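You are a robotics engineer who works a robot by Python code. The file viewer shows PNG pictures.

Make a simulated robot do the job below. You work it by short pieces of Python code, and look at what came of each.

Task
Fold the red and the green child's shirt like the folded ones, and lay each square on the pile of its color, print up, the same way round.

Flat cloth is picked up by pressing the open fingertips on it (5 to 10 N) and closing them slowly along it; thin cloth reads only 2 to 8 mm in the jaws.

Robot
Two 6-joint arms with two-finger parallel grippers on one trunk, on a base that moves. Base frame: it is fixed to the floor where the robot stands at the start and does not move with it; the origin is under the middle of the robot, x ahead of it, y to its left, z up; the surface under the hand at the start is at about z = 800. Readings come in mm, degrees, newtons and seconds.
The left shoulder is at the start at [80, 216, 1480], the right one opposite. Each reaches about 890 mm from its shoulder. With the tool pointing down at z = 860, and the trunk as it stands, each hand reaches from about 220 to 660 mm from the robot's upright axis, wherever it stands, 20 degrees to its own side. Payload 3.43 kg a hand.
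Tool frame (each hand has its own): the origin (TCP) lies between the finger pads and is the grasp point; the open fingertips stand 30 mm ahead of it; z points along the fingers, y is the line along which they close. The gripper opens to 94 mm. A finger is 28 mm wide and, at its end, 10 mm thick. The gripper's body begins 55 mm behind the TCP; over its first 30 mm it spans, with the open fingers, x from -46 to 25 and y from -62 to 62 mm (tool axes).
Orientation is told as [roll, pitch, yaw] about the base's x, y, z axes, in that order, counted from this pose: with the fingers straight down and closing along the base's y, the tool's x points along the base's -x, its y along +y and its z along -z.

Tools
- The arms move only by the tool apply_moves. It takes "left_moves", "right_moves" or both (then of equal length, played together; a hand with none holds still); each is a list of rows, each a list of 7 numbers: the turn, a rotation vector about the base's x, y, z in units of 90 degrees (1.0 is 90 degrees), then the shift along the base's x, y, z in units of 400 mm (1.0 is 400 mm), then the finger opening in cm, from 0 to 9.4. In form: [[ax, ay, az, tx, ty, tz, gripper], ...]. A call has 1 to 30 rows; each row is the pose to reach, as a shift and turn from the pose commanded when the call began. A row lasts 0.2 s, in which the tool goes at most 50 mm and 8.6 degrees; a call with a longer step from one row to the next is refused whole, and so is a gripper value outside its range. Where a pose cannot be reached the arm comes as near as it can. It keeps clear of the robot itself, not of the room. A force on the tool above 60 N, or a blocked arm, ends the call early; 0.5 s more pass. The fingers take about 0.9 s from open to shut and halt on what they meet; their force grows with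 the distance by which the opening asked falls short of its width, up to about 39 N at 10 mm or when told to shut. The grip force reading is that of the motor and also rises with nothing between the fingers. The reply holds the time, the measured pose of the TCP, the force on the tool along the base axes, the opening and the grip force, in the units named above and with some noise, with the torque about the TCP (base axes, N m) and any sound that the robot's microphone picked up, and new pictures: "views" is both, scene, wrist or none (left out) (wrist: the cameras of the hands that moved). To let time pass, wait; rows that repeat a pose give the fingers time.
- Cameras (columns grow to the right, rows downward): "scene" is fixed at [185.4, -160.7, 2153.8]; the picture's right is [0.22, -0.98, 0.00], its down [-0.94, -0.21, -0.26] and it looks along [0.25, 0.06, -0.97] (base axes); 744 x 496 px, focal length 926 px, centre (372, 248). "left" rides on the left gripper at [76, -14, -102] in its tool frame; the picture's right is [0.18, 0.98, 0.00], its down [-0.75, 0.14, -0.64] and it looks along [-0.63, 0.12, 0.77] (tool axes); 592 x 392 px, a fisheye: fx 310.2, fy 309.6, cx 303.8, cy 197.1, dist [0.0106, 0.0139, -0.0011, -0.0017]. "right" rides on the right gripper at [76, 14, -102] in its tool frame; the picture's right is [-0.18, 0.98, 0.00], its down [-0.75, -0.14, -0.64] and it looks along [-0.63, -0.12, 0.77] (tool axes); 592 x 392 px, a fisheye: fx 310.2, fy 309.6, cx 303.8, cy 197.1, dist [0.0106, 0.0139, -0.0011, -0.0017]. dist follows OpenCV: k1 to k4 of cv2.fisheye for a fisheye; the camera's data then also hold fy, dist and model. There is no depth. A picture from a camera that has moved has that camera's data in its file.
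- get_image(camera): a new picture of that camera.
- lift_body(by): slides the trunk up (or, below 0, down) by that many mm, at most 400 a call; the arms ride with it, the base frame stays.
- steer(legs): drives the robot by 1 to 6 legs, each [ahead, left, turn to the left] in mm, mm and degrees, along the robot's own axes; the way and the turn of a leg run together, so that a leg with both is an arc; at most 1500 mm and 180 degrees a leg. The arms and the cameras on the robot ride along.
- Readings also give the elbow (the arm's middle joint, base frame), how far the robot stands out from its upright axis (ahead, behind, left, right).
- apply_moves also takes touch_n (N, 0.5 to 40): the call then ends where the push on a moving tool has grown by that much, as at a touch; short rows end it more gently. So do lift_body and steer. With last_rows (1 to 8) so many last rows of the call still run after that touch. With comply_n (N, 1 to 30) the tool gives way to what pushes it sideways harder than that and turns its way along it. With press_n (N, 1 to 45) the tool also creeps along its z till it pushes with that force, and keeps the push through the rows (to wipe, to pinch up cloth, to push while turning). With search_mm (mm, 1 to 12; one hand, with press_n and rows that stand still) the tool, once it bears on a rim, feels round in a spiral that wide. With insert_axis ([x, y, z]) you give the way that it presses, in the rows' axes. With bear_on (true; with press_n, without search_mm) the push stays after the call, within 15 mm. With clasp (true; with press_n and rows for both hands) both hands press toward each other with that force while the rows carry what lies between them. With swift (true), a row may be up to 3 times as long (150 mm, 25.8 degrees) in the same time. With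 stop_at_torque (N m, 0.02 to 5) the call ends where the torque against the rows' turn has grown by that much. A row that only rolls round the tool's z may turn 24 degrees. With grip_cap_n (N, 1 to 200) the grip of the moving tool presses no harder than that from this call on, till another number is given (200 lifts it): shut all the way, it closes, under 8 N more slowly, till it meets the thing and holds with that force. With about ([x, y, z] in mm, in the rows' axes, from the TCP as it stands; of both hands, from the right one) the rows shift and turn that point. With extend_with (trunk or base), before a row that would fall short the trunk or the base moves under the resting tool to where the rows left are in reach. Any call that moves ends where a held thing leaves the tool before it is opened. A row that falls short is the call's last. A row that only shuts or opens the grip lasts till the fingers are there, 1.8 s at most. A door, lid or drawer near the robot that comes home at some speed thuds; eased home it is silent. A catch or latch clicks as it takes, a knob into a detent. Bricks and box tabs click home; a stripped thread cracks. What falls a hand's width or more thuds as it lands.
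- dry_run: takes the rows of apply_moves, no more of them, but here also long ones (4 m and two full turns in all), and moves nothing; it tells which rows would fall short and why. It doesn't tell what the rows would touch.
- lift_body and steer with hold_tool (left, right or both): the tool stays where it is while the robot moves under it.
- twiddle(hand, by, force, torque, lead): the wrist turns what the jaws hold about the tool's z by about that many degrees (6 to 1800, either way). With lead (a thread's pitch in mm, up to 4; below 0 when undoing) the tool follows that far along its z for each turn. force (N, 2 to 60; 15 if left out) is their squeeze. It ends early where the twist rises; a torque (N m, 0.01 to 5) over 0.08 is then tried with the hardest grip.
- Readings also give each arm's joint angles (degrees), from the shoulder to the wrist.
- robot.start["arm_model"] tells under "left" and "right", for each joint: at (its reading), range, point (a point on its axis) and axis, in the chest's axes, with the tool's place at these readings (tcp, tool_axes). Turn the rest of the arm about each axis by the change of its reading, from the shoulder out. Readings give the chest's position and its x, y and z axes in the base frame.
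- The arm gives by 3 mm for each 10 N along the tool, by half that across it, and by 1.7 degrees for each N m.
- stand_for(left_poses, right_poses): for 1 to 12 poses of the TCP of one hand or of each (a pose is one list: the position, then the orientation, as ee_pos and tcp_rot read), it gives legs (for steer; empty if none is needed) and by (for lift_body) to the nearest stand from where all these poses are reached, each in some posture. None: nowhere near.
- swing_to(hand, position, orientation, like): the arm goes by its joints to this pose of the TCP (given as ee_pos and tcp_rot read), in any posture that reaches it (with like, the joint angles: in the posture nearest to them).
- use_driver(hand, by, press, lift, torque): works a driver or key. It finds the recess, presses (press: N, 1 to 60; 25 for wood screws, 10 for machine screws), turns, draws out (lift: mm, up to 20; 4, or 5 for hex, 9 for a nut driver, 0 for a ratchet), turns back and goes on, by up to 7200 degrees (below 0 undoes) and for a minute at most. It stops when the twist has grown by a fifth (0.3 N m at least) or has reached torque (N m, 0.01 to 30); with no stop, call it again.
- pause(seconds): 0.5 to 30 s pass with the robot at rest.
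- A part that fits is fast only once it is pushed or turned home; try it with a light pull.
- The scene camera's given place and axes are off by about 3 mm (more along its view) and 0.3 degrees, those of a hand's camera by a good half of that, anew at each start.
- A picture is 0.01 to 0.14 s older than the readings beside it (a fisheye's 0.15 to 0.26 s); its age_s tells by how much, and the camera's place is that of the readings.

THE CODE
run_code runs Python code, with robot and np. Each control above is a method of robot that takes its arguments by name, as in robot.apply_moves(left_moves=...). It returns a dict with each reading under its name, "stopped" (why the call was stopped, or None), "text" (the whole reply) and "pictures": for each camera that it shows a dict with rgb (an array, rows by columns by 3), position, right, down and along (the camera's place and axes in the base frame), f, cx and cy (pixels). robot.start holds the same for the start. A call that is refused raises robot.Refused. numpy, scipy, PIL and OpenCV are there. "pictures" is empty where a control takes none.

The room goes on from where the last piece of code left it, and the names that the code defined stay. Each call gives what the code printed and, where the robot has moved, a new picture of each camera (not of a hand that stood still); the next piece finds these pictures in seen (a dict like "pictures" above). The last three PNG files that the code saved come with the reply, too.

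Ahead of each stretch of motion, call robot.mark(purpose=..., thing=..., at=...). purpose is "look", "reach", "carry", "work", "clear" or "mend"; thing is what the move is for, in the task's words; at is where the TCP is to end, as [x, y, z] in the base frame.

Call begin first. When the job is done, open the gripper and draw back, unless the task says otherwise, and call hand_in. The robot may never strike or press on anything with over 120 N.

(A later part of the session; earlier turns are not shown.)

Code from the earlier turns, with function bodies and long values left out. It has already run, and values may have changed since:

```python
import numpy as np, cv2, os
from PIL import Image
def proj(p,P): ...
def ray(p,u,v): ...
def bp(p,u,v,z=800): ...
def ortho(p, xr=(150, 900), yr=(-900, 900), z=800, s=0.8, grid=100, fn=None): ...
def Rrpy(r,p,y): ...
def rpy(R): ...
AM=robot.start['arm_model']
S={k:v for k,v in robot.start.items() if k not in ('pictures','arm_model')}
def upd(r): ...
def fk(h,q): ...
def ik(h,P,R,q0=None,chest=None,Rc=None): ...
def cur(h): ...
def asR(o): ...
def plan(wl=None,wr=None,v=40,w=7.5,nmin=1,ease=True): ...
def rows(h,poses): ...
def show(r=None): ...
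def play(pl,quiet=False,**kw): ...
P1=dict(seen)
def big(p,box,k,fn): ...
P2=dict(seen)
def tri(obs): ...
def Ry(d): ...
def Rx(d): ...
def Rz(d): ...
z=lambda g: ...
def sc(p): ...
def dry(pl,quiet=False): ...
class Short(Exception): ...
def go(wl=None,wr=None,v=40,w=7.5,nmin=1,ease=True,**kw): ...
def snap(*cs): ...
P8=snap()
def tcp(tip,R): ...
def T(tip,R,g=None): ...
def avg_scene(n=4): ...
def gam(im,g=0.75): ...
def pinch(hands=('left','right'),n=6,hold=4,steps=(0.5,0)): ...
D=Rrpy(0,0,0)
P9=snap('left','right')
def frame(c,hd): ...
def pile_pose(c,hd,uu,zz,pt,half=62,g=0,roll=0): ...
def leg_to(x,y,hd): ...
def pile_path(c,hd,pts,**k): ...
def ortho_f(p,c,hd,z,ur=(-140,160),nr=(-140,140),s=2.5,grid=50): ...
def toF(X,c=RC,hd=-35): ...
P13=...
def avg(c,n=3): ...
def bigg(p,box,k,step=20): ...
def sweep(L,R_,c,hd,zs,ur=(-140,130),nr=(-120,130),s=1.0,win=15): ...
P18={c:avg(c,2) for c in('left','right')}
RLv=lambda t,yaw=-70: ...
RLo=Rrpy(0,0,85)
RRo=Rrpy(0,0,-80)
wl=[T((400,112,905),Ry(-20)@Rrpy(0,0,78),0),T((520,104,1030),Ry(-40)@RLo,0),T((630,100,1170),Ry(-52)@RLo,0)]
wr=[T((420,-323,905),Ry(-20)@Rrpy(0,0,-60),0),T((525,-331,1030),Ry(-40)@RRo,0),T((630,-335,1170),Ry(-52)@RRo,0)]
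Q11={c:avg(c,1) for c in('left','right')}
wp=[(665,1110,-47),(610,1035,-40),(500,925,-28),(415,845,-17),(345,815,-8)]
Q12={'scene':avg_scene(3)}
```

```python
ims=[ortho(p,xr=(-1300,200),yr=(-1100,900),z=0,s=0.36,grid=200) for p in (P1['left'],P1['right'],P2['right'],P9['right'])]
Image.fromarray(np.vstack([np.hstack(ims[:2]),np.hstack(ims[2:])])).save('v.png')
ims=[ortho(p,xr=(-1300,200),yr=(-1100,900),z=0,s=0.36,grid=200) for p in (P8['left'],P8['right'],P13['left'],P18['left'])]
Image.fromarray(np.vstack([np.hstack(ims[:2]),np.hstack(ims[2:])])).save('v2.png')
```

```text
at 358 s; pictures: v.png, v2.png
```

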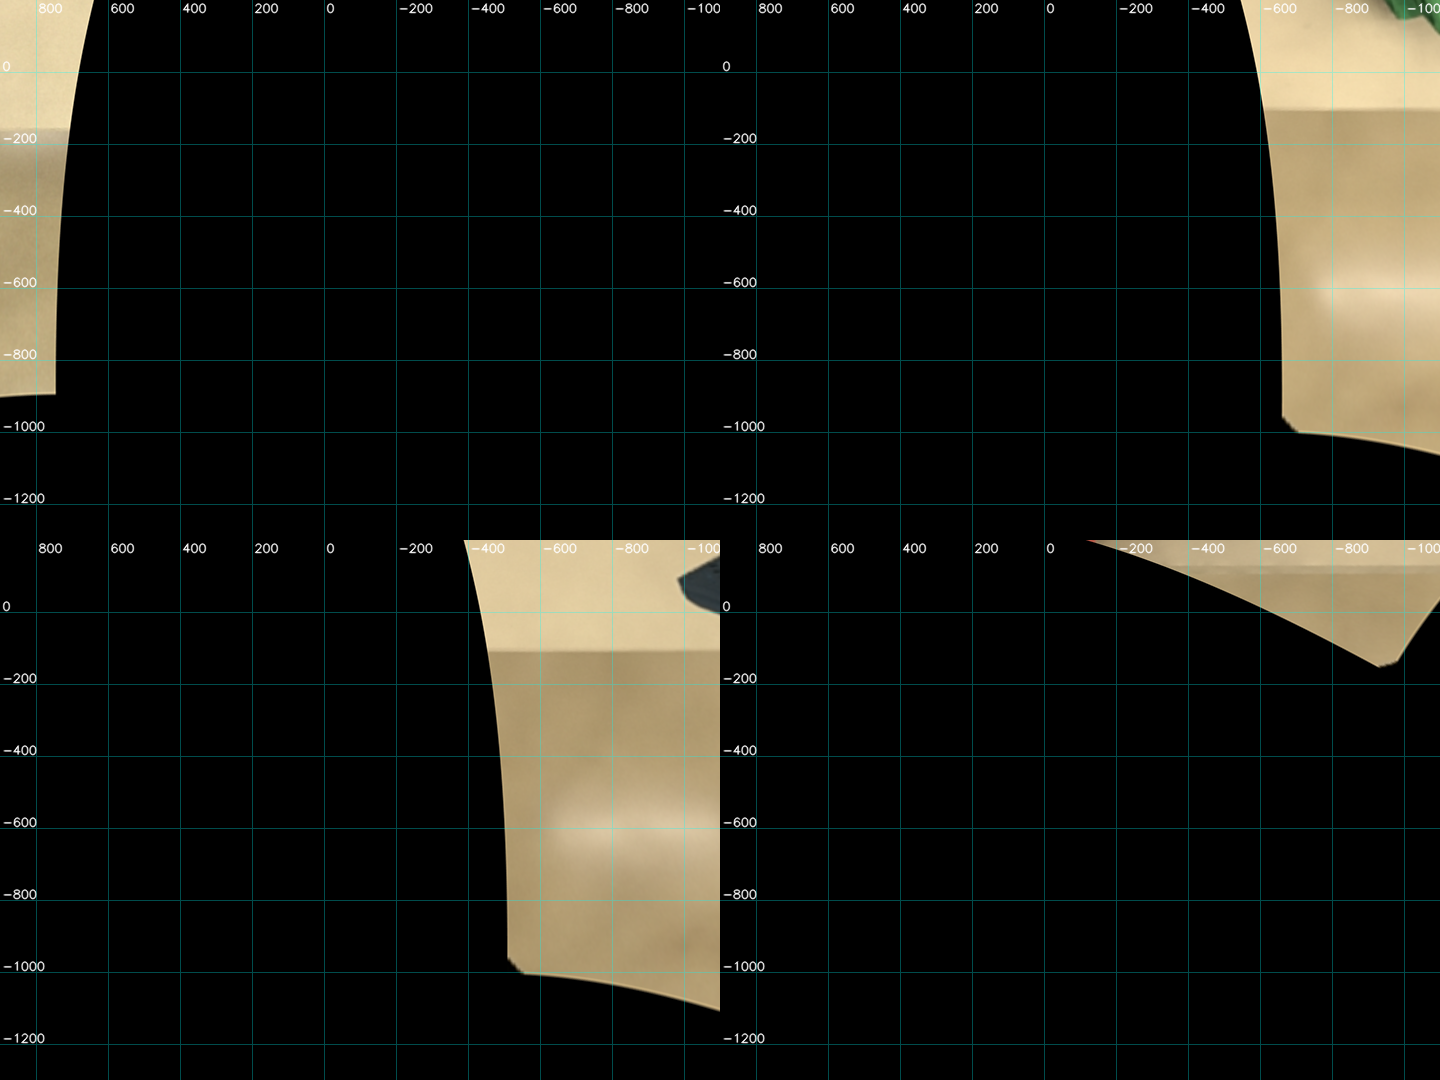

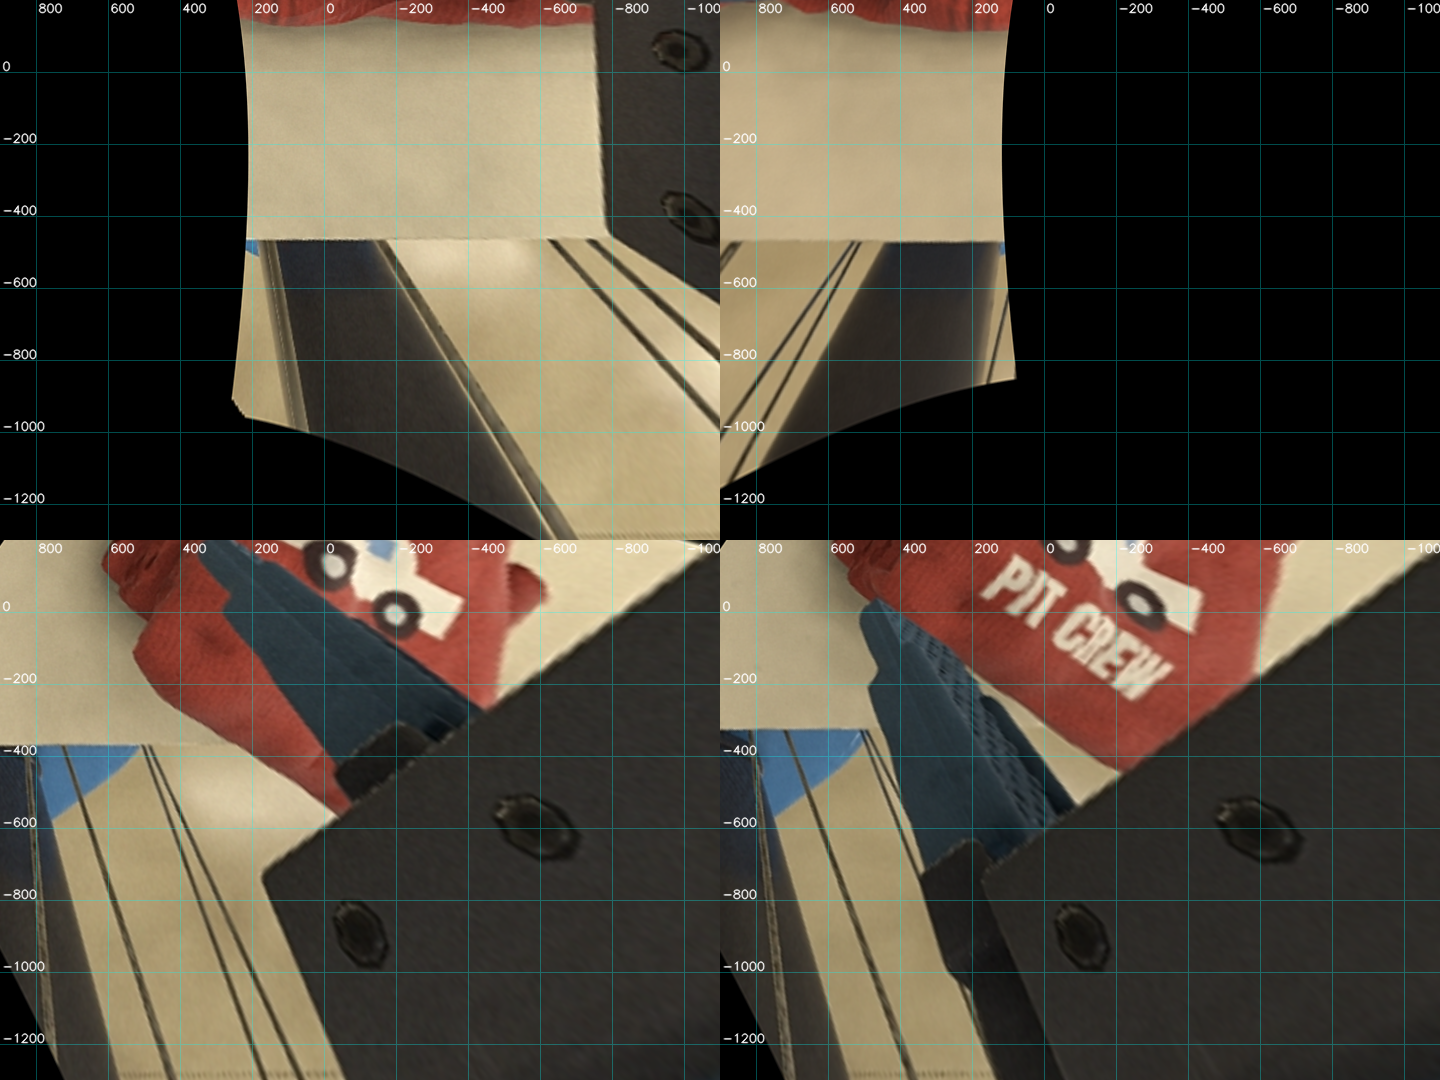

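```python
robot.mark(purpose='reach',thing='the green shirt (hem corners)',at=[573,47,834])
pL,RLc=cur('left'); pR,RRc=cur('right')
wl=[(pL+[0,2,1],RLc,2.6),(pL+[10,22,30],Ry(-10)@RLo,3),((470,85,890),Ry(-8)@Rrpy(0,0,40),3.2),((572,48,862),D,3.2)]
wr=[(pR+[0,-2,1],RRc,2.6),(pR+[10,-22,30],Ry(-10)@RRo,3),((480,-300,890),Ry(-8)@Rrpy(0,0,-35),3.2),((595,-230,862),Rrpy(0,0,6),3.2)]
go(wl,wr,v=[1.2,22,38,34])
Q13={c:avg(c,1) for c in('left','right')}; Q13['scene']=avg_scene(2)
a=ortho(Q13['left'],xr=(510,640),yr=(-30,110),z=806,s=4,grid=20); b=ortho(Q13['right'],xr=(520,650),yr=(-300,-160),z=806,s=4,grid=20)
Image.fromarray(gam(np.hstack([a,b]))).save('v.png')
```

```text
left [572.6, 47.5, 861.9] [0.3, 0.2, -0.1] F [-0.7, -1.7, 0.4] w 32.6 gf 0.0 q [0.0, 23.0, 0.0, 83.7, -0.3, -106.9, 0.3]
right [595.4, -230.5, 861.9] [0.1, 0.3, 6.2] F [-1.2, -0.4, 1.1] w 32.6 gf 0.0 q [-16.6, 31.3, 0.0, 70.2, 0.1, -101.8, 10.0]
at 363 s; pictures: scene, right, left, v.png
```

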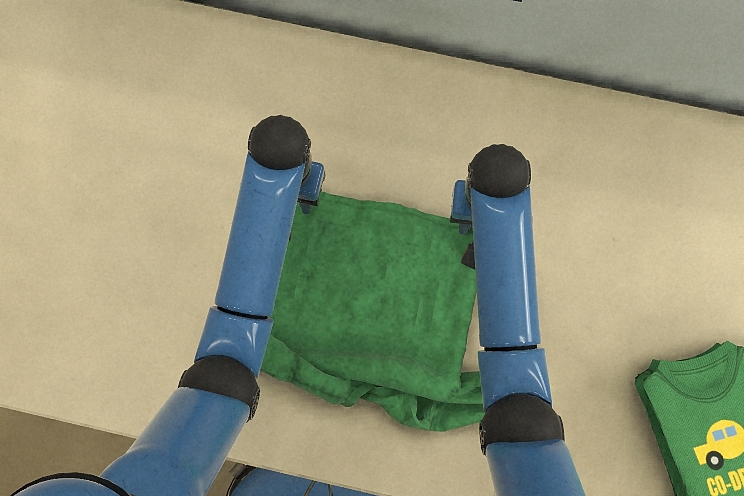

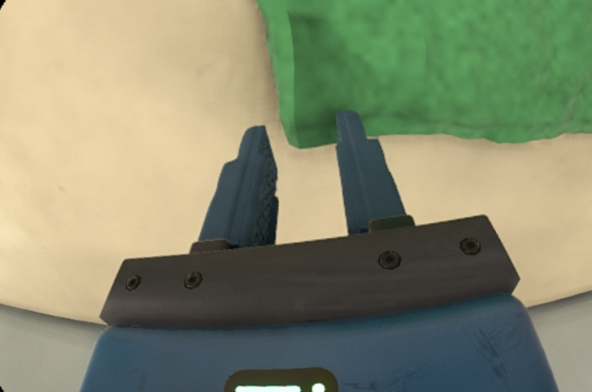

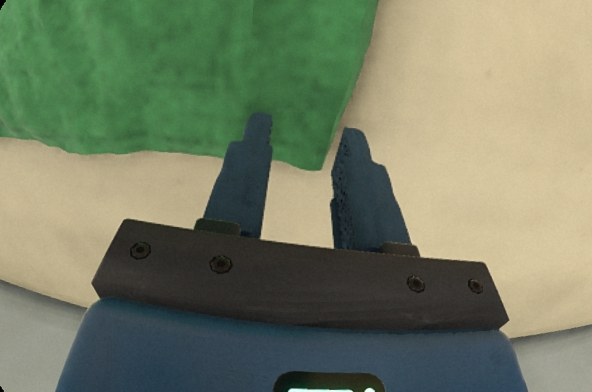

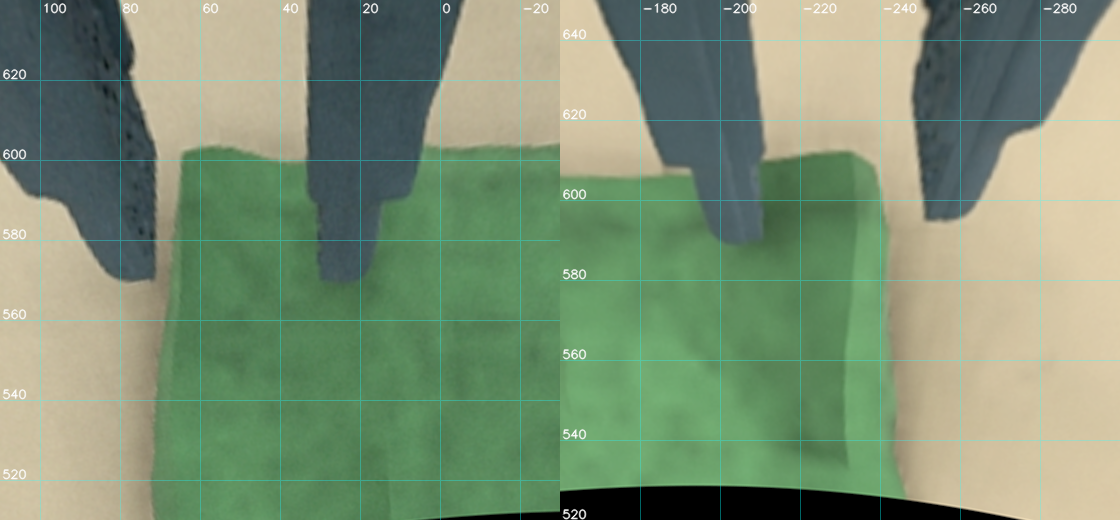

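```python
import inspect
print(show())
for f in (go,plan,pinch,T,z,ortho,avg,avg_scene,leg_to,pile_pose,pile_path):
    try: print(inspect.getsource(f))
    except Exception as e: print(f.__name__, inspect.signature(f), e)
ps=avg_scene(4)
from PIL import Image
o=ortho(ps,(150,800),(-480,300),803,1.5,True)
print(type(o))
```

```text
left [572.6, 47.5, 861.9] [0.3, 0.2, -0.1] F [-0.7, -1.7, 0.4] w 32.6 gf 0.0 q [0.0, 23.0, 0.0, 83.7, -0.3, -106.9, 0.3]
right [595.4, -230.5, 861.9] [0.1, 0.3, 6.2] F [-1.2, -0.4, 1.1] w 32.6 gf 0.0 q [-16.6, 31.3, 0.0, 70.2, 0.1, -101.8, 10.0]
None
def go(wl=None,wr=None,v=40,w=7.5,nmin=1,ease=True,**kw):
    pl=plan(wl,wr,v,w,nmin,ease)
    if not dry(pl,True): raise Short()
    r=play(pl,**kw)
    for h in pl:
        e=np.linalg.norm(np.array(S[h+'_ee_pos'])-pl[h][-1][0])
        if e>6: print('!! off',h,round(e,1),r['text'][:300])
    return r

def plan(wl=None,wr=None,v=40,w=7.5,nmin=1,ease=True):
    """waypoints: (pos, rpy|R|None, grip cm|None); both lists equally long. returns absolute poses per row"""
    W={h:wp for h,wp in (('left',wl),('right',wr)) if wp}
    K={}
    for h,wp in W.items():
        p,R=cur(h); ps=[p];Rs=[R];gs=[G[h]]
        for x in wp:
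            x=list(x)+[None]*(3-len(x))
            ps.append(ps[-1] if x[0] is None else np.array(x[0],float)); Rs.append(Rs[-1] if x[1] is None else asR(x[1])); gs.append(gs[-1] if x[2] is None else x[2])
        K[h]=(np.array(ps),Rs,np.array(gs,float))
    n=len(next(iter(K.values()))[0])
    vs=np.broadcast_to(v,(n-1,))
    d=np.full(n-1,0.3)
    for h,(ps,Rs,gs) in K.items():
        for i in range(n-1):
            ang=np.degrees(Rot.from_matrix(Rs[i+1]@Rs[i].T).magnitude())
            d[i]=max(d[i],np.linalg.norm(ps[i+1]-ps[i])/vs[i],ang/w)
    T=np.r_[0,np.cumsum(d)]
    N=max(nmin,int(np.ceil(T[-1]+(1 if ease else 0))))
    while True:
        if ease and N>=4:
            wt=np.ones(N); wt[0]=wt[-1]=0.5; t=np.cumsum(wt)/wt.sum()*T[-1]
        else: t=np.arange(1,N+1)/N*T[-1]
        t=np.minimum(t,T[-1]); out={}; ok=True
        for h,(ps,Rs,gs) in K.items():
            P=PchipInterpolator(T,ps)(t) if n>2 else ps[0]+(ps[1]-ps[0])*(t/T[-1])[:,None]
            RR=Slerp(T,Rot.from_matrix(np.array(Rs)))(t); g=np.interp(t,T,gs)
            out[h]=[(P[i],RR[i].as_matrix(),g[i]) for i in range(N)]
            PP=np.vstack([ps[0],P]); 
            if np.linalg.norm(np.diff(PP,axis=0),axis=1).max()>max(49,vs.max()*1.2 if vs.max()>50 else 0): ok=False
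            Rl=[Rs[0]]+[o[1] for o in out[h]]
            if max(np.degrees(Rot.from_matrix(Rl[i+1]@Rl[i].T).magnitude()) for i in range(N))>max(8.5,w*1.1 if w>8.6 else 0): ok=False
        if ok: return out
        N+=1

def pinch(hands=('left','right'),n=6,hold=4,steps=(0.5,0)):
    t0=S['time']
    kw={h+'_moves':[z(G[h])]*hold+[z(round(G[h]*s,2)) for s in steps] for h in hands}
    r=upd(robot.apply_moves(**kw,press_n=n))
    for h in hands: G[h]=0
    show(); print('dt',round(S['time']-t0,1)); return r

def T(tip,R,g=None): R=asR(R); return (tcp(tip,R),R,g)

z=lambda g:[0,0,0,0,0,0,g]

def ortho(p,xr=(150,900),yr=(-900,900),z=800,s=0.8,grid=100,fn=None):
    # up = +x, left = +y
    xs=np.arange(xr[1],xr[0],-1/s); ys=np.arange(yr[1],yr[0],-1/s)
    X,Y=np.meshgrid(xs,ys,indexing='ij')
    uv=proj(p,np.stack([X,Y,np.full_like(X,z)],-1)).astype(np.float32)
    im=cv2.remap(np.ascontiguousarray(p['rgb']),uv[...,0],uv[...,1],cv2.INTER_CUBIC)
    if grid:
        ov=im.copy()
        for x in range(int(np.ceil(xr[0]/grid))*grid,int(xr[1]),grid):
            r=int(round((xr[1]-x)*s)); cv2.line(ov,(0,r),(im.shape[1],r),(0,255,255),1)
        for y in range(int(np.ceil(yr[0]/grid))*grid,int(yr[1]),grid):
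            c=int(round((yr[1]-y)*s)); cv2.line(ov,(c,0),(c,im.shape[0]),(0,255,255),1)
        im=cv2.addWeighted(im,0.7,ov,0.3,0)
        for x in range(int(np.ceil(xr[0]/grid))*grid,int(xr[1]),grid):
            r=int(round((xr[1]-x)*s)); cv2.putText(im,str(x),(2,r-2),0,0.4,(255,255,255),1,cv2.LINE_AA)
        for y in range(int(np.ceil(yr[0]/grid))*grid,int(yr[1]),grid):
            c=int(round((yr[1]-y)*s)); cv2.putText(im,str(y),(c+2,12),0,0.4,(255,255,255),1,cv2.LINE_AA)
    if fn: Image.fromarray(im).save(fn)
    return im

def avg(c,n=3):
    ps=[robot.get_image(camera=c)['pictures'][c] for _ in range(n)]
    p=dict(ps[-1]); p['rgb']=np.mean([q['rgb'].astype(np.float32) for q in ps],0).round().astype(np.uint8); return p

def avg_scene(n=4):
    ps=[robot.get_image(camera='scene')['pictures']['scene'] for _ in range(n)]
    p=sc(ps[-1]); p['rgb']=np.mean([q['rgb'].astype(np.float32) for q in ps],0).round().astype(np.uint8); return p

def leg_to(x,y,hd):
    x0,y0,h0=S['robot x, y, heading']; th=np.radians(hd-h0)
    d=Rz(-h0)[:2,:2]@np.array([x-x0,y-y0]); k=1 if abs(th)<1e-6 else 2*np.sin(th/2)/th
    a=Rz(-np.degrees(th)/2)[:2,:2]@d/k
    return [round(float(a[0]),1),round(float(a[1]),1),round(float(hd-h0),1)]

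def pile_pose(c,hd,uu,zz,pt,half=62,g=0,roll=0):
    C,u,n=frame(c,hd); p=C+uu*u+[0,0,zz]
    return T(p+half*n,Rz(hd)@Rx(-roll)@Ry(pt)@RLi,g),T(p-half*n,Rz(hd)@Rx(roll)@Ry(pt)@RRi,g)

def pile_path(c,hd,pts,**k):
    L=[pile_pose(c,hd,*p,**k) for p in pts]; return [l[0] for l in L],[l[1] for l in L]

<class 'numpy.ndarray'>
at 363 s; pictures: none, as the robot has not moved
```

```python
Image.fromarray(o).save('a.png')
pl_=avg('left',3); pr_=avg('right',3)
Image.fromarray(np.hstack([pl_['rgb'],pr_['rgb']])).save('b.png')
Image.fromarray(ps['rgb']).resize((1488,992),Image.BICUBIC).save('c.png')
print(S.keys())
```

```text
dict_keys(['stopped', 'text', 'time', 'left_ee_pos', 'left_tcp_rot', 'left_ft_force', 'left_torque', 'left_grip_width', 'left_grip_force', 'left_joint angles', 'left_elbow', 'right_ee_pos', 'right_tcp_rot', 'right_ft_force', 'right_torque', 'right_grip_width', 'right_grip_force', 'right_joint angles', 'right_elbow', 'trunk travel left (down, up)', 'robot x, y, heading', 'stands out', 'chest position', 'chest axes', "left joints allow a turn about the tool's z of", "right joints allow a turn about the tool's z of", 'left_mean force', 'right_mean force', 'left hand out of reach, approached as far as the arm can', 'right hand out of reach, approached as far as the arm can'])
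at 363 s; pictures: a.png, b.png, c.png
```

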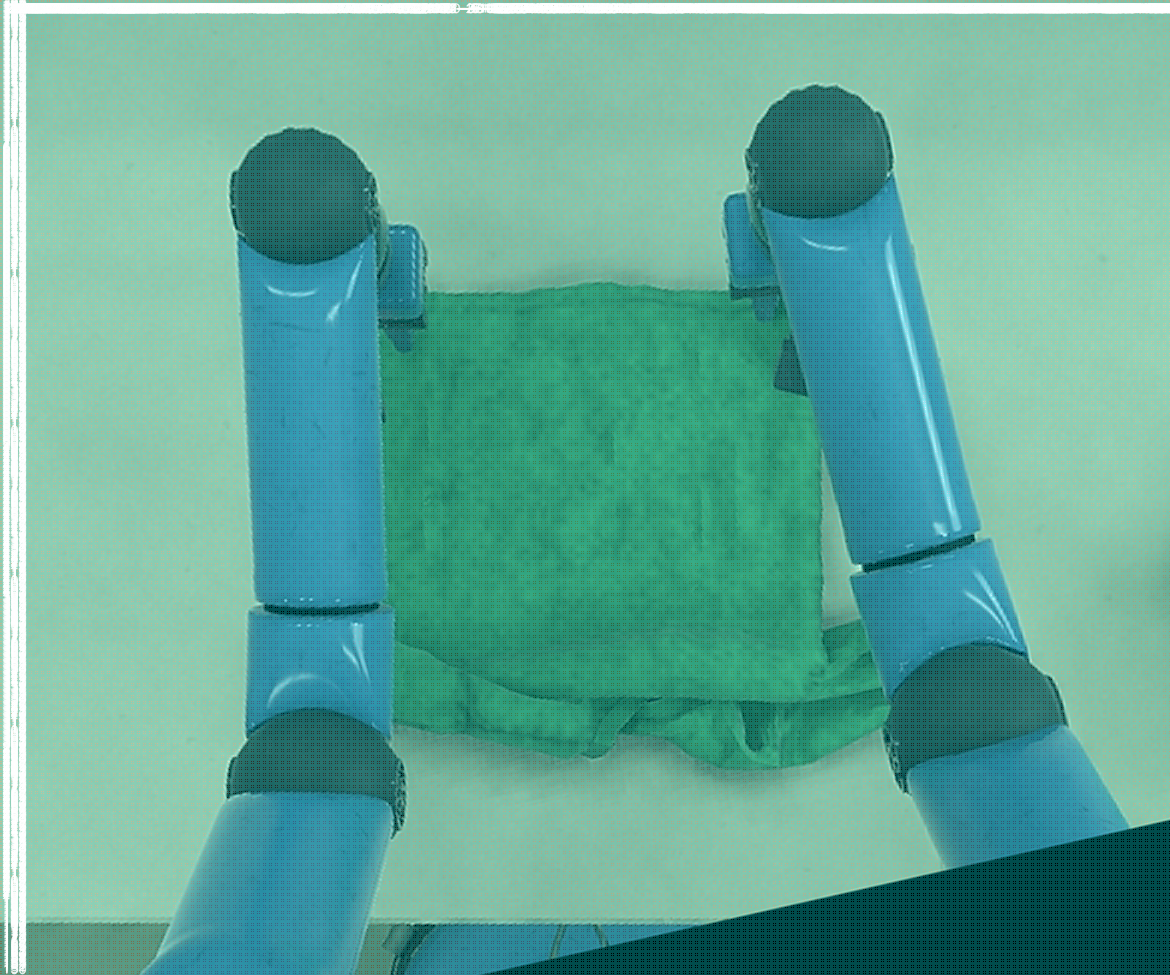

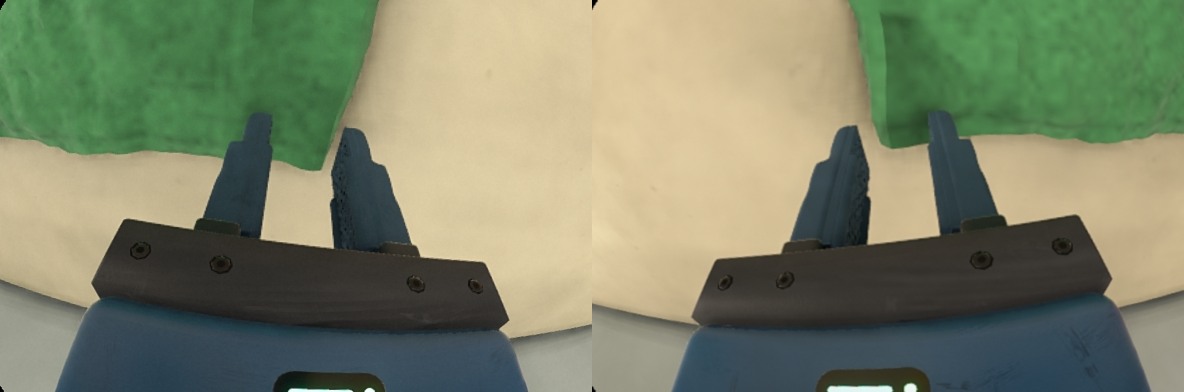

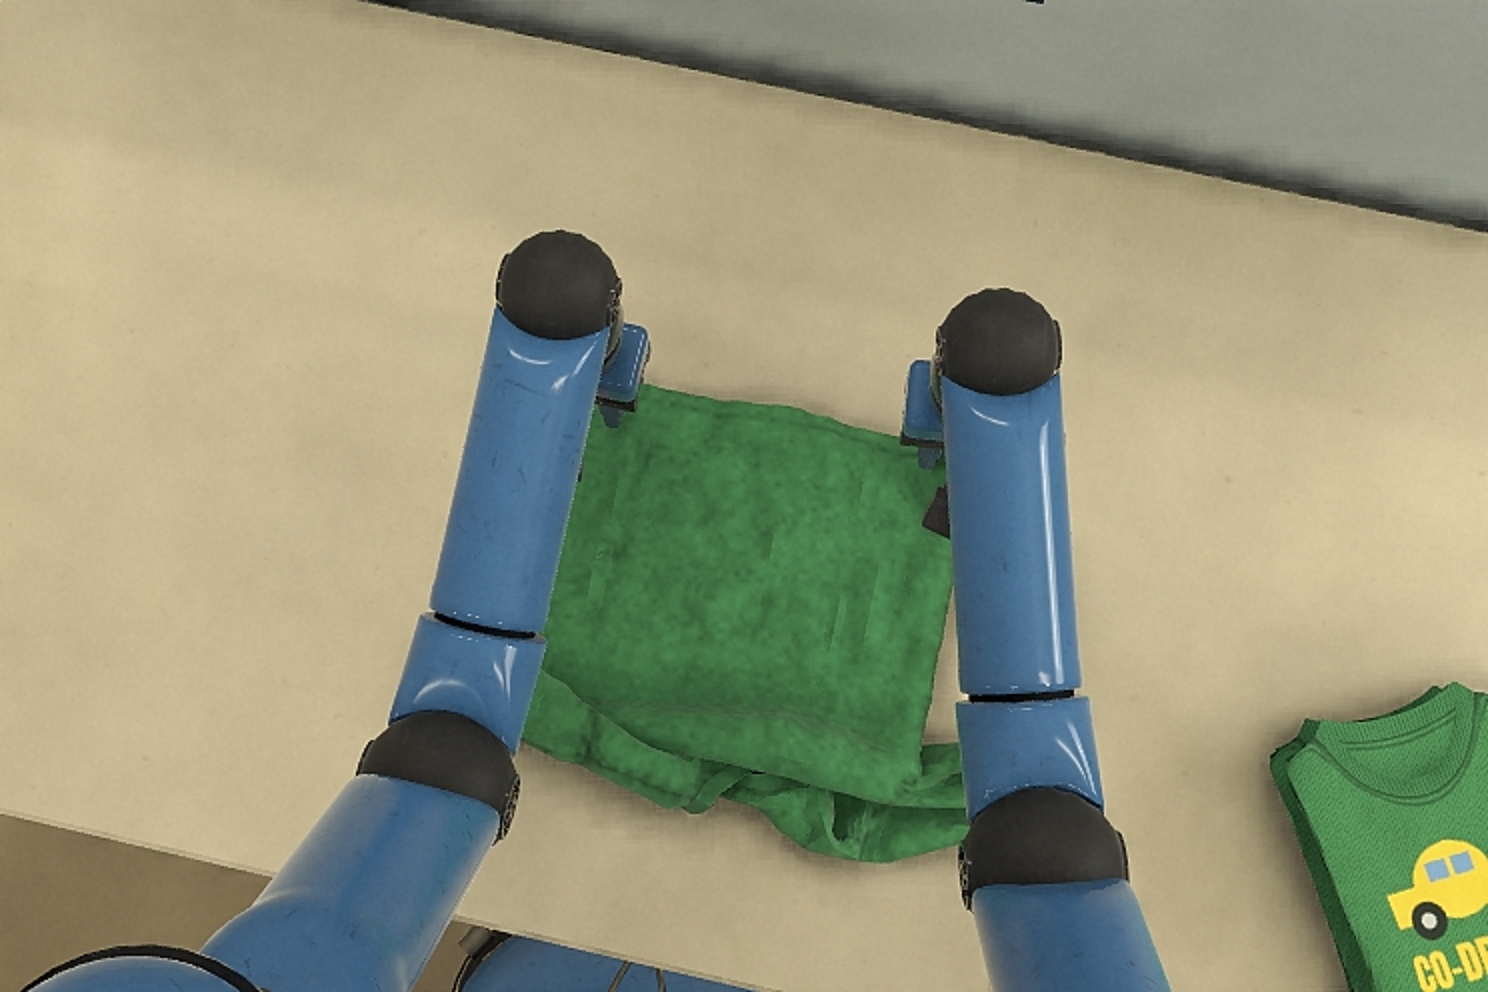

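```python
robot.mark(purpose='reach',thing='green shirt, hem corners',at=[583,54,835])
go([((582,53,846),[0,0,0],3.2),((583,54,836),[0,0,0],3.2)],[((592,-228,846),[0,0,5],3.2),((592,-228,836),[0,0,5],3.2)],v=14)
show()
pinch(n=5,steps=(0,))
pl_=avg('left',2); pr_=avg('right',2)
Image.fromarray(np.hstack([pl_['rgb'],pr_['rgb']])).save('b.png')
```

```text
left [582.9, 55.2, 836.2] [-0.1, -0.4, 0.0] F [0.1, -0.4, 2.1] w 32.6 gf 0.1 q [1.0, 23.8, 0.0, 77.9, 0.1, -101.3, -0.5]
right [591.9, -227.7, 835.9] [0.1, -0.2, 5.1] F [-1.6, -1.5, 2.4] w 32.6 gf 0.0 q [-17.0, 30.2, 0.0, 67.5, 0.1, -97.4, 11.5]
left [582.9, 55.2, 836.2] [-0.1, -0.4, 0.0] F [0.1, -0.4, 2.1] w 32.6 gf 0.1 q [1.0, 23.8, 0.0, 77.9, 0.1, -101.3, -0.5]
right [591.9, -227.7, 835.9] [0.1, -0.2, 5.1] F [-1.6, -1.5, 2.4] w 32.6 gf 0.0 q [-17.0, 30.2, 0.0, 67.5, 0.1, -97.4, 11.5]
left [582.4, 54.8, 832.7] [-0.1, -0.5, 0.0] F [-0.3, -0.5, 5.2] w 2.2 gf 38.7 q [1.0, 23.7, 0.0, 77.3, 0.1, -100.6, -0.5]
right [591.8, -227.6, 833.1] [0.2, -0.3, 5.1] F [-0.5, 0.5, 4.1] w 2.6 gf 38.7 q [-17.0, 30.2, 0.0, 66.9, 0.1, -96.8, 11.5]
dt 2.2
at 366 s; pictures: scene, right, left, b.png
```

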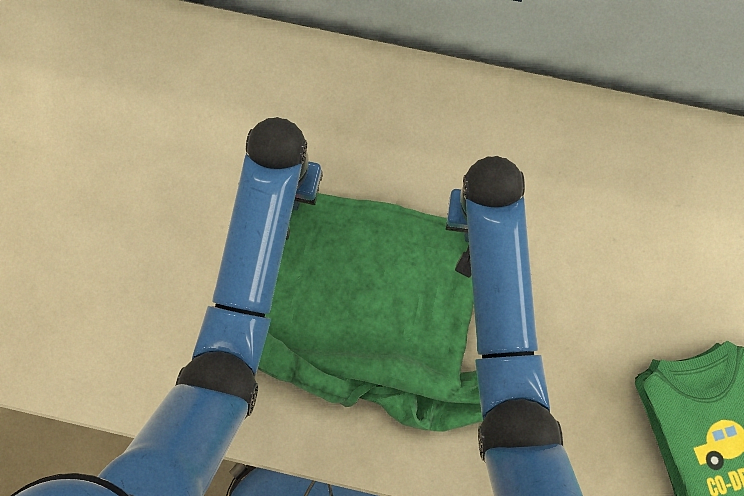

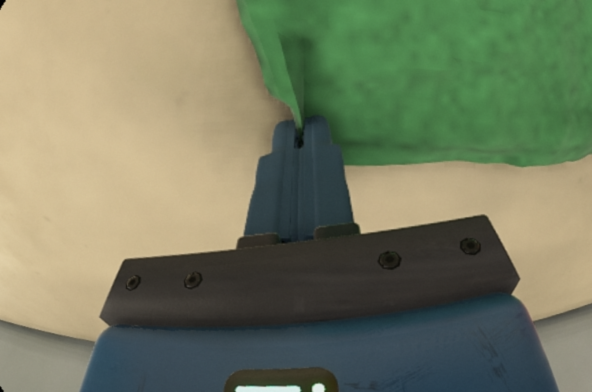

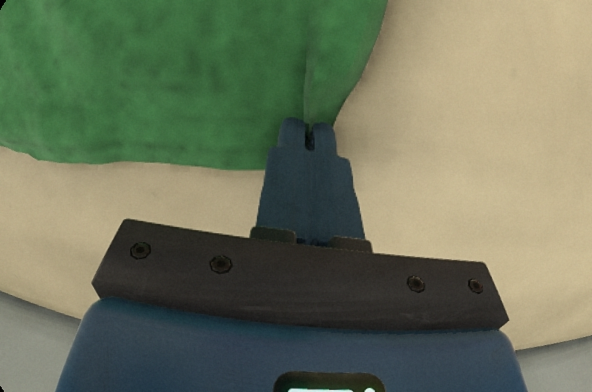

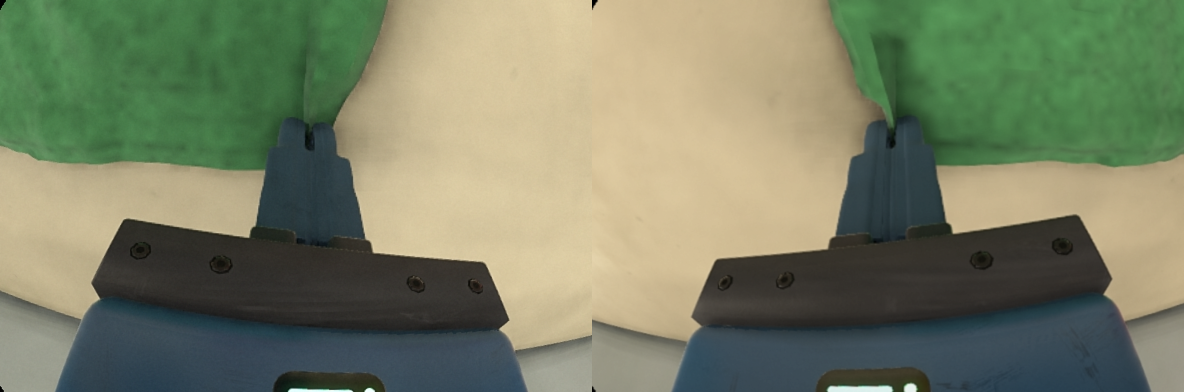

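```python
print(S['trunk travel left (down, up)'],S['chest position'],S['robot x, y, heading'],S['stands out'])
def hem_path(pts,yc=-88,half=140,g=0):
    wl=[T((x,yc+half,zz),Ry(pt)@D,g) for x,zz,pt in pts]; wr=[T((x,yc-half,zz),Ry(pt)@D,g) for x,zz,pt in pts]
    return wl,wr
pts=[(588,835,-6),(595,905,-20),(600,1030,-40),(600,1170,-52),(600,1260,-60)]
wl,wr=hem_path(pts)
pl=plan(wl,wr,40); print(len(pl['left']), dry(pl))
```

```text
[-661.0, 179.0] [0.4, -164.3, 1329.9] [-1.8, -165.4, -0.4] [640.0, 390.0, 330.0, 350.0]
13 rows; every row is in reach
13 True
at 366 s; pictures: scene
```

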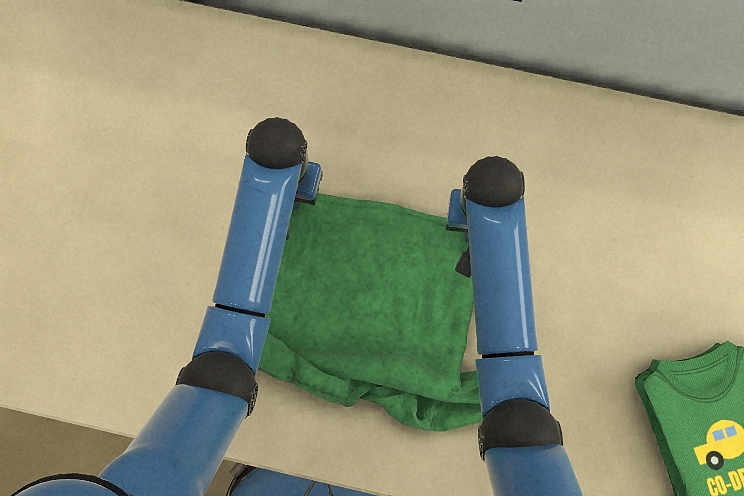

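```python
robot.mark(purpose='work',thing='green shirt, hang it by the hem',at=[574,52,1275])
go(wl,wr,v=30)
show()
ps=avg_scene(3); Image.fromarray(ps['rgb']).resize((1488,992),Image.BICUBIC).save('c.png')
```

```text
left [574.5, 51.9, 1274.1] [-0.2, -59.5, 0.5] F [-2.5, -1.5, -0.5] w 2.2 gf 38.9 q [0.4, 37.6, 0.0, 137.4, -0.3, -115.5, 0.1]
right [573.7, -227.8, 1274.5] [0.3, -60.1, -0.5] F [-1.7, 0.9, -0.8] w 2.6 gf 39.1 q [-26.2, 39.0, 0.0, 130.4, -23.9, -110.3, 5.1]
left [574.5, 51.9, 1274.1] [-0.2, -59.5, 0.5] F [-2.5, -1.5, -0.5] w 2.2 gf 38.9 q [0.4, 37.6, 0.0, 137.4, -0.3, -115.5, 0.1]
right [573.7, -227.8, 1274.5] [0.3, -60.1, -0.5] F [-1.7, 0.9, -0.8] w 2.6 gf 39.1 q [-26.2, 39.0, 0.0, 130.4, -23.9, -110.3, 5.1]
at 371 s; pictures: scene, right, left, c.png
```

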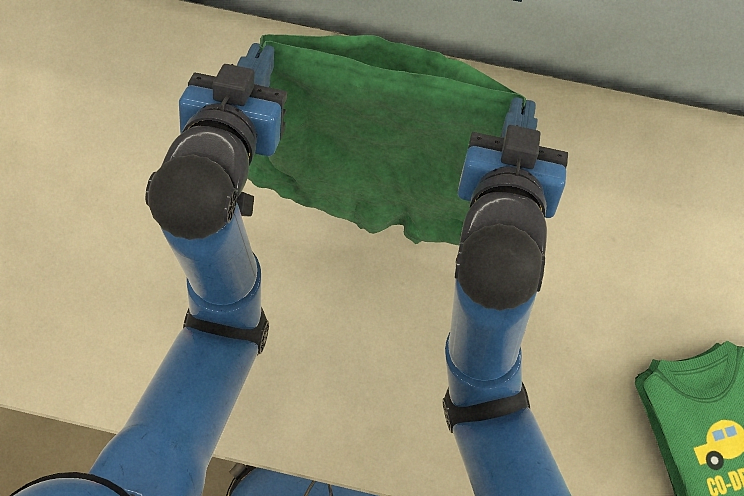

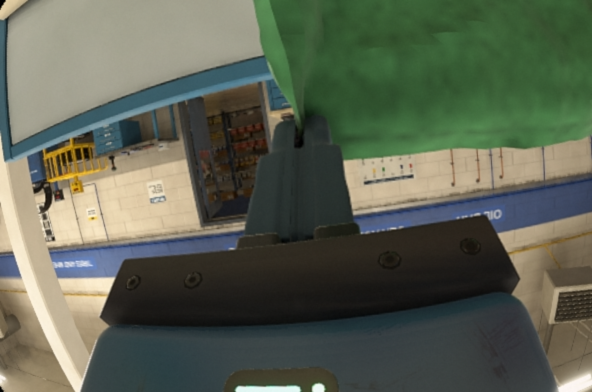

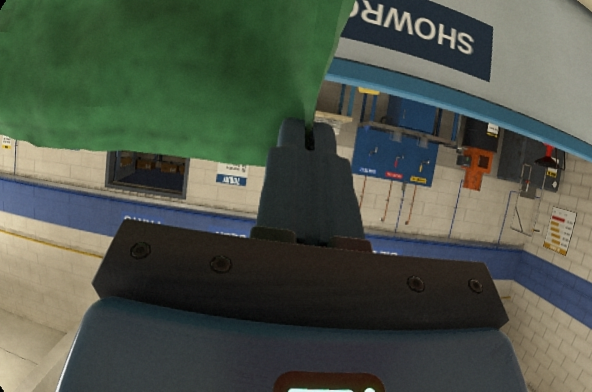

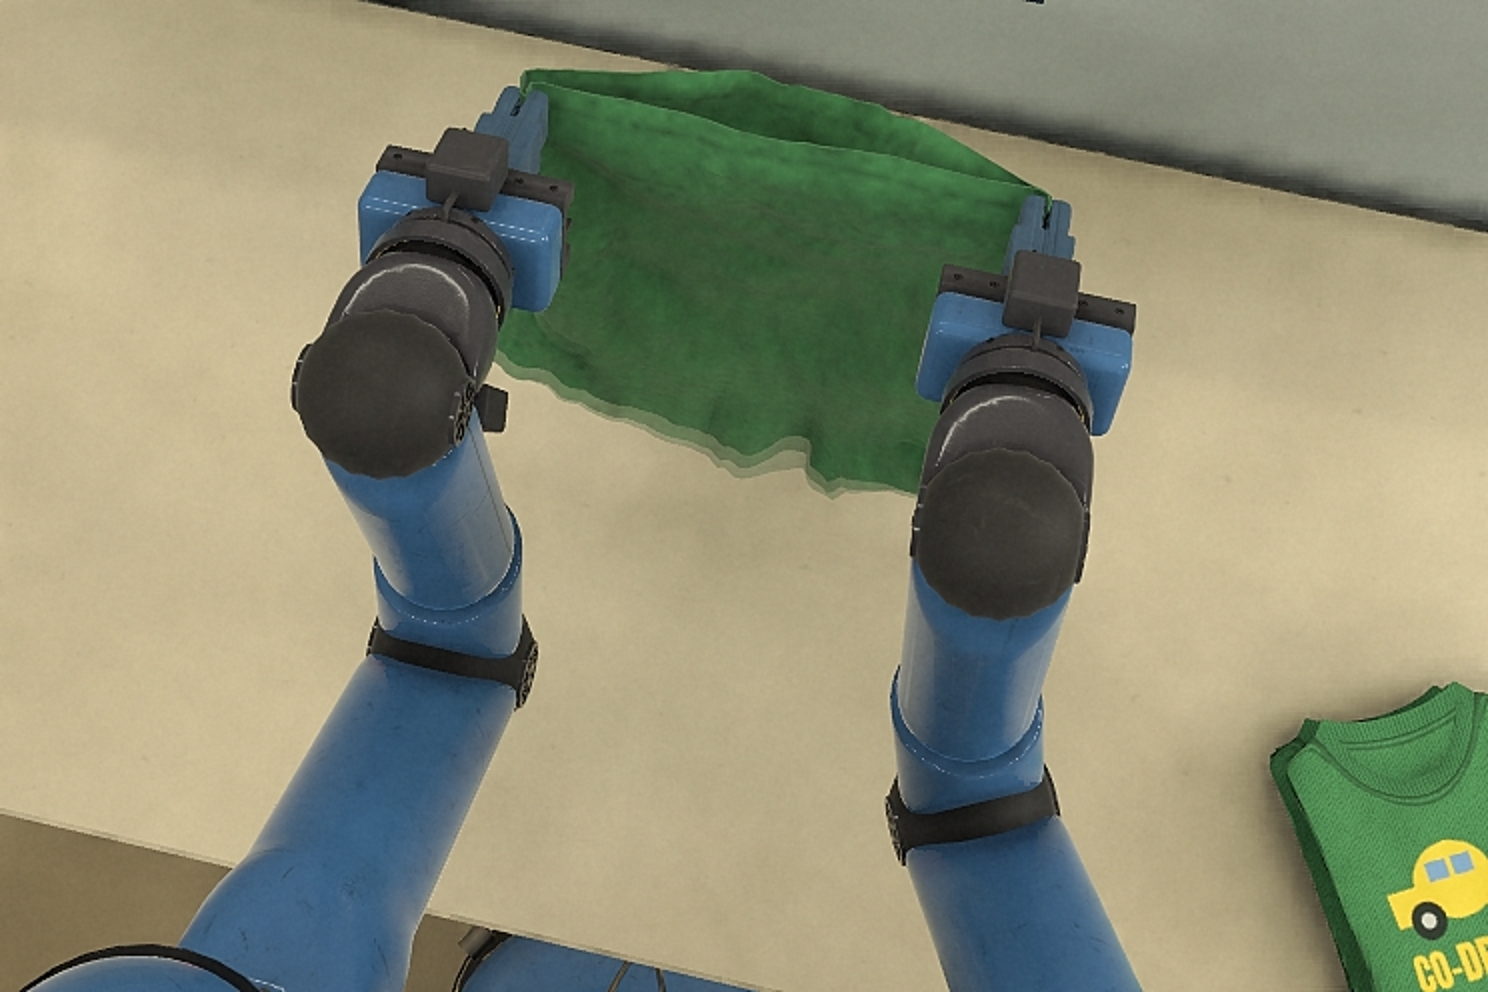

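```python
import time
time.sleep(2)
ps=avg_scene(4)
def vert(p,x,yr,zr,s=1.5):
    zs=np.arange(zr[1],zr[0],-1/s); ys=np.arange(yr[1],yr[0],-1/s)
    Z,Y=np.meshgrid(zs,ys,indexing='ij')
    uv=proj(p,np.stack([np.full_like(Z,x),Y,Z],-1)).astype(np.float32)
    im=cv2.remap(np.ascontiguousarray(p['rgb']),uv[...,0],uv[...,1],cv2.INTER_CUBIC)
    for zz in range(int(np.ceil(zr[0]/100))*100,int(zr[1]),100):
        r=int((zr[1]-zz)*s); cv2.line(im,(0,r),(30,r),(0,255,255),1); cv2.putText(im,str(zz),(32,r+4),0,0.4,(255,255,255),1)
    for y in range(int(np.ceil(yr[0]/100))*100,int(yr[1]),100):
        c=int((yr[1]-y)*s); cv2.line(im,(c,0),(c,20),(0,255,255),1); cv2.putText(im,str(y),(c+2,30),0,0.4,(255,255,255),1)
    return im
Image.fromarray(vert(ps,605,(-400,250),(720,1300))).save('a.png')
Image.fromarray(ps['rgb'][0:330,130:600]).resize((1410,990),Image.BICUBIC).save('c.png')
```

```text
at 373 s; pictures: a.png, c.png
```

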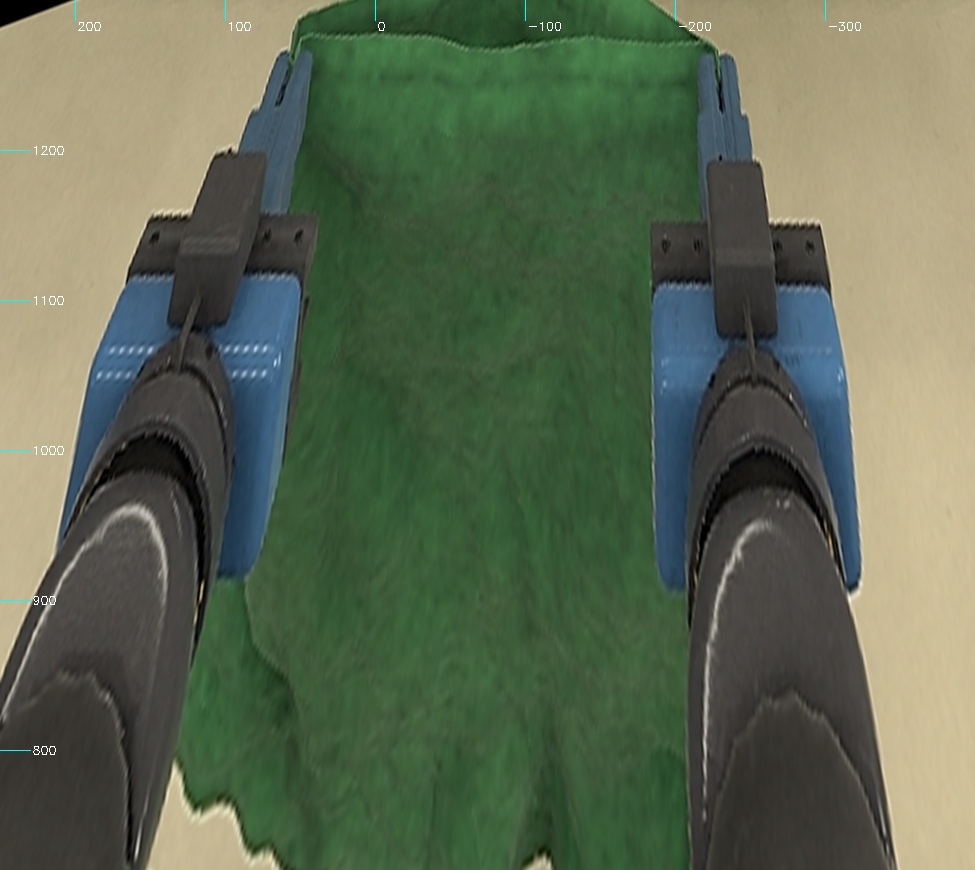

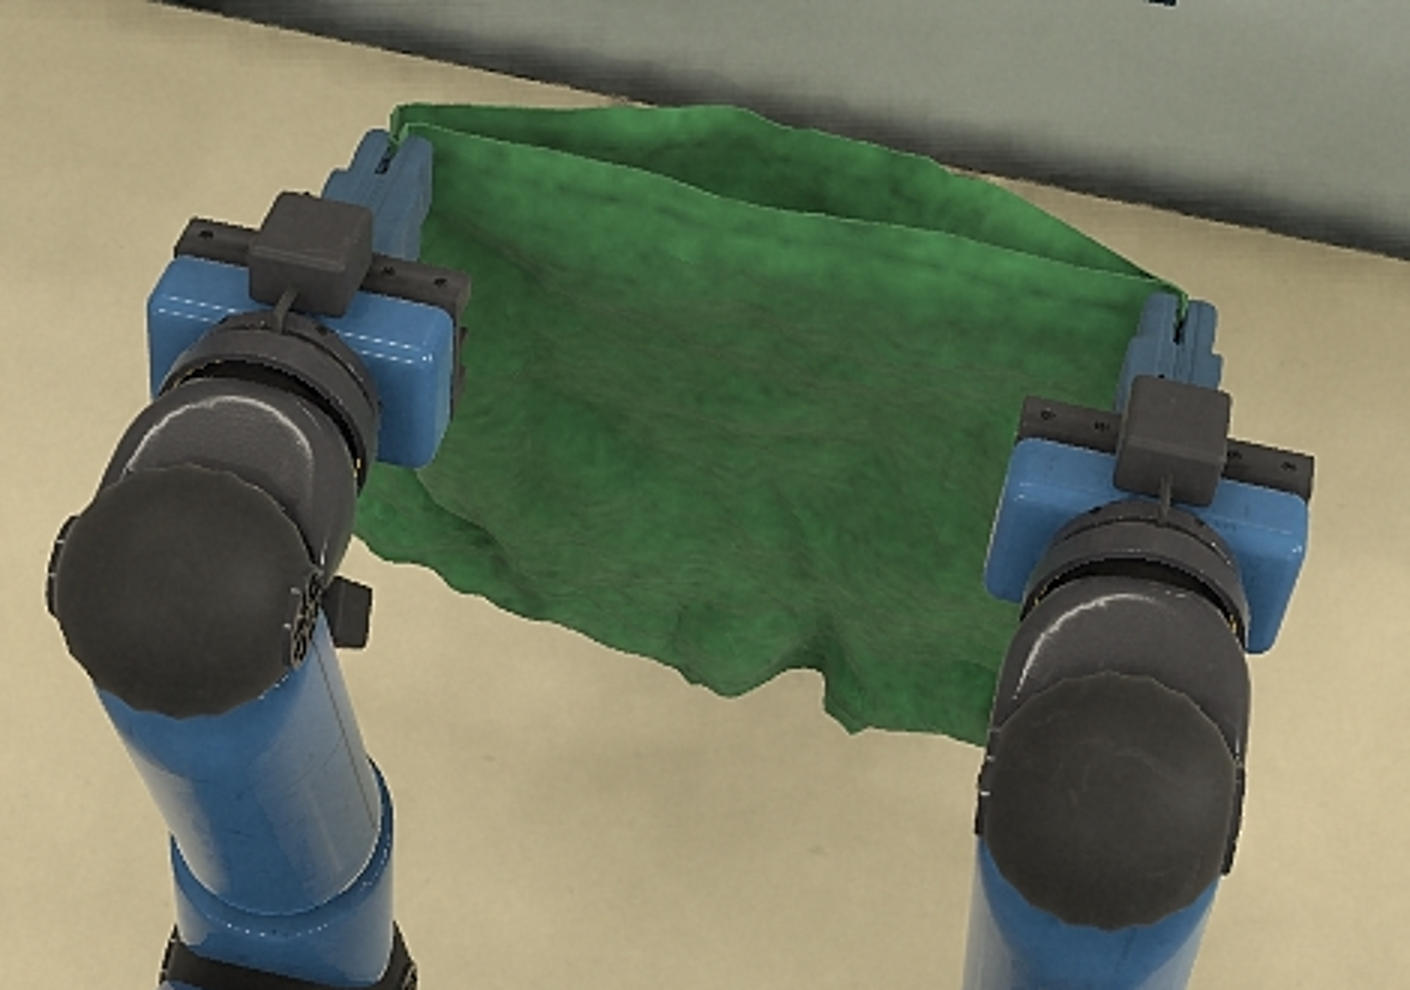

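```python
def chk(bx,by,cz,pts,yc=-88,half=140):
    for x,zz,pt in pts:
        out=[]
        for h,s in (('left',1),('right',-1)):
            P,R,_=T((x,yc+s*half,zz),Ry(pt)@D,0)
            q,e=ik(h,P,R,chest=[bx+2,by,cz],Rc=np.eye(3))
            out.append((e,q[[0,1,3,4,5,6]].tolist()))
        print((x,zz,pt),out)
print([AM['left']['range'][i] for i in range(7)])
print('back'); chk(-385,-165,1330,[(215,1260,-60),(240,1195,-58),(290,1145,-56),(400,1035,-50),(430,1005,-48),(460,975,-48)])
print('front'); chk(-2,-88,1330,[(400,1035,-50),(430,1005,-48),(460,975,-48),(520,905,-30),(570,840,-12),(595,812,-5)])
```

```text
[[-107.0, 107.0], [-66.0, 124.0], [0.0, 0.0], [2.0, 147.0], [-164.0, 164.0], [-115.0, 115.0], [-172.0, 172.0]]
back
(215, 1260, -60) [(0.0, [0.2, 37.4, 137.4, 0.2, -114.8, -0.0]), (0.0, [-25.9, 39.0, 130.7, -23.8, -110.7, 4.8])]
(240, 1195, -58) [(0.0, [0.2, 28.8, 132.4, 0.2, -103.3, -0.1]), (0.0, [-23.9, 31.4, 126.0, -20.5, -101.1, 9.1])]
(290, 1145, -56) [(0.0, [0.2, 27.5, 120.8, 0.2, -92.3, -0.1]), (0.0, [-21.0, 30.4, 114.8, -17.2, -91.1, 11.8])]
(400, 1035, -50) [(0.0, [0.1, 34.1, 87.6, 0.1, -71.7, -0.1]), (0.0, [-16.3, 37.4, 81.6, -13.1, -70.6, 15.1])]
(430, 1005, -48) [(0.0, [0.1, 38.2, 75.5, 0.1, -65.7, -0.1]), (0.0, [-15.3, 41.8, 68.9, -12.6, -64.3, 15.9])]
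(460, 975, -48) [(0.0, [0.1, 42.5, 62.1, 0.1, -56.6, -0.2]), (0.0, [-14.5, 46.7, 54.1, -13.2, -54.5, 17.6])]
front
(400, 1035, -50) [(50.7, [-31.6, -16.2, 147.0, -26.5, -86.2, 23.6]), (50.7, [-31.6, -16.2, 147.0, -26.5, -86.2, 23.6])]
(430, 1005, -48) [(12.6, [-23.8, -15.5, 147.0, -18.0, -86.4, 17.6]), (12.7, [-23.8, -15.5, 147.0, -18.0, -86.4, 17.7])]
(460, 975, -48) [(0.0, [-20.2, -14.7, 141.8, -15.0, -81.2, 16.2]), (0.0, [-20.2, -14.8, 141.8, -15.0, -81.2, 16.2])]
(520, 905, -30) [(0.0, [-13.2, 1.1, 121.5, -6.6, -93.2, 11.1]), (0.0, [-13.2, 1.1, 121.5, -6.6, -93.3, 11.1])]
(570, 840, -12) [(0.0, [-9.7, 16.4, 94.2, -2.0, -98.7, 9.2]), (0.0, [-9.7, 16.4, 94.2, -2.0, -98.7, 9.2])]
(595, 812, -5) [(0.0, [-8.7, 24.2, 78.0, -0.8, -97.3, 8.6]), (0.0, [-8.7, 24.2, 78.0, -0.8, -97.3, 8.6])]
at 373 s; pictures: none, as the robot has not moved
```

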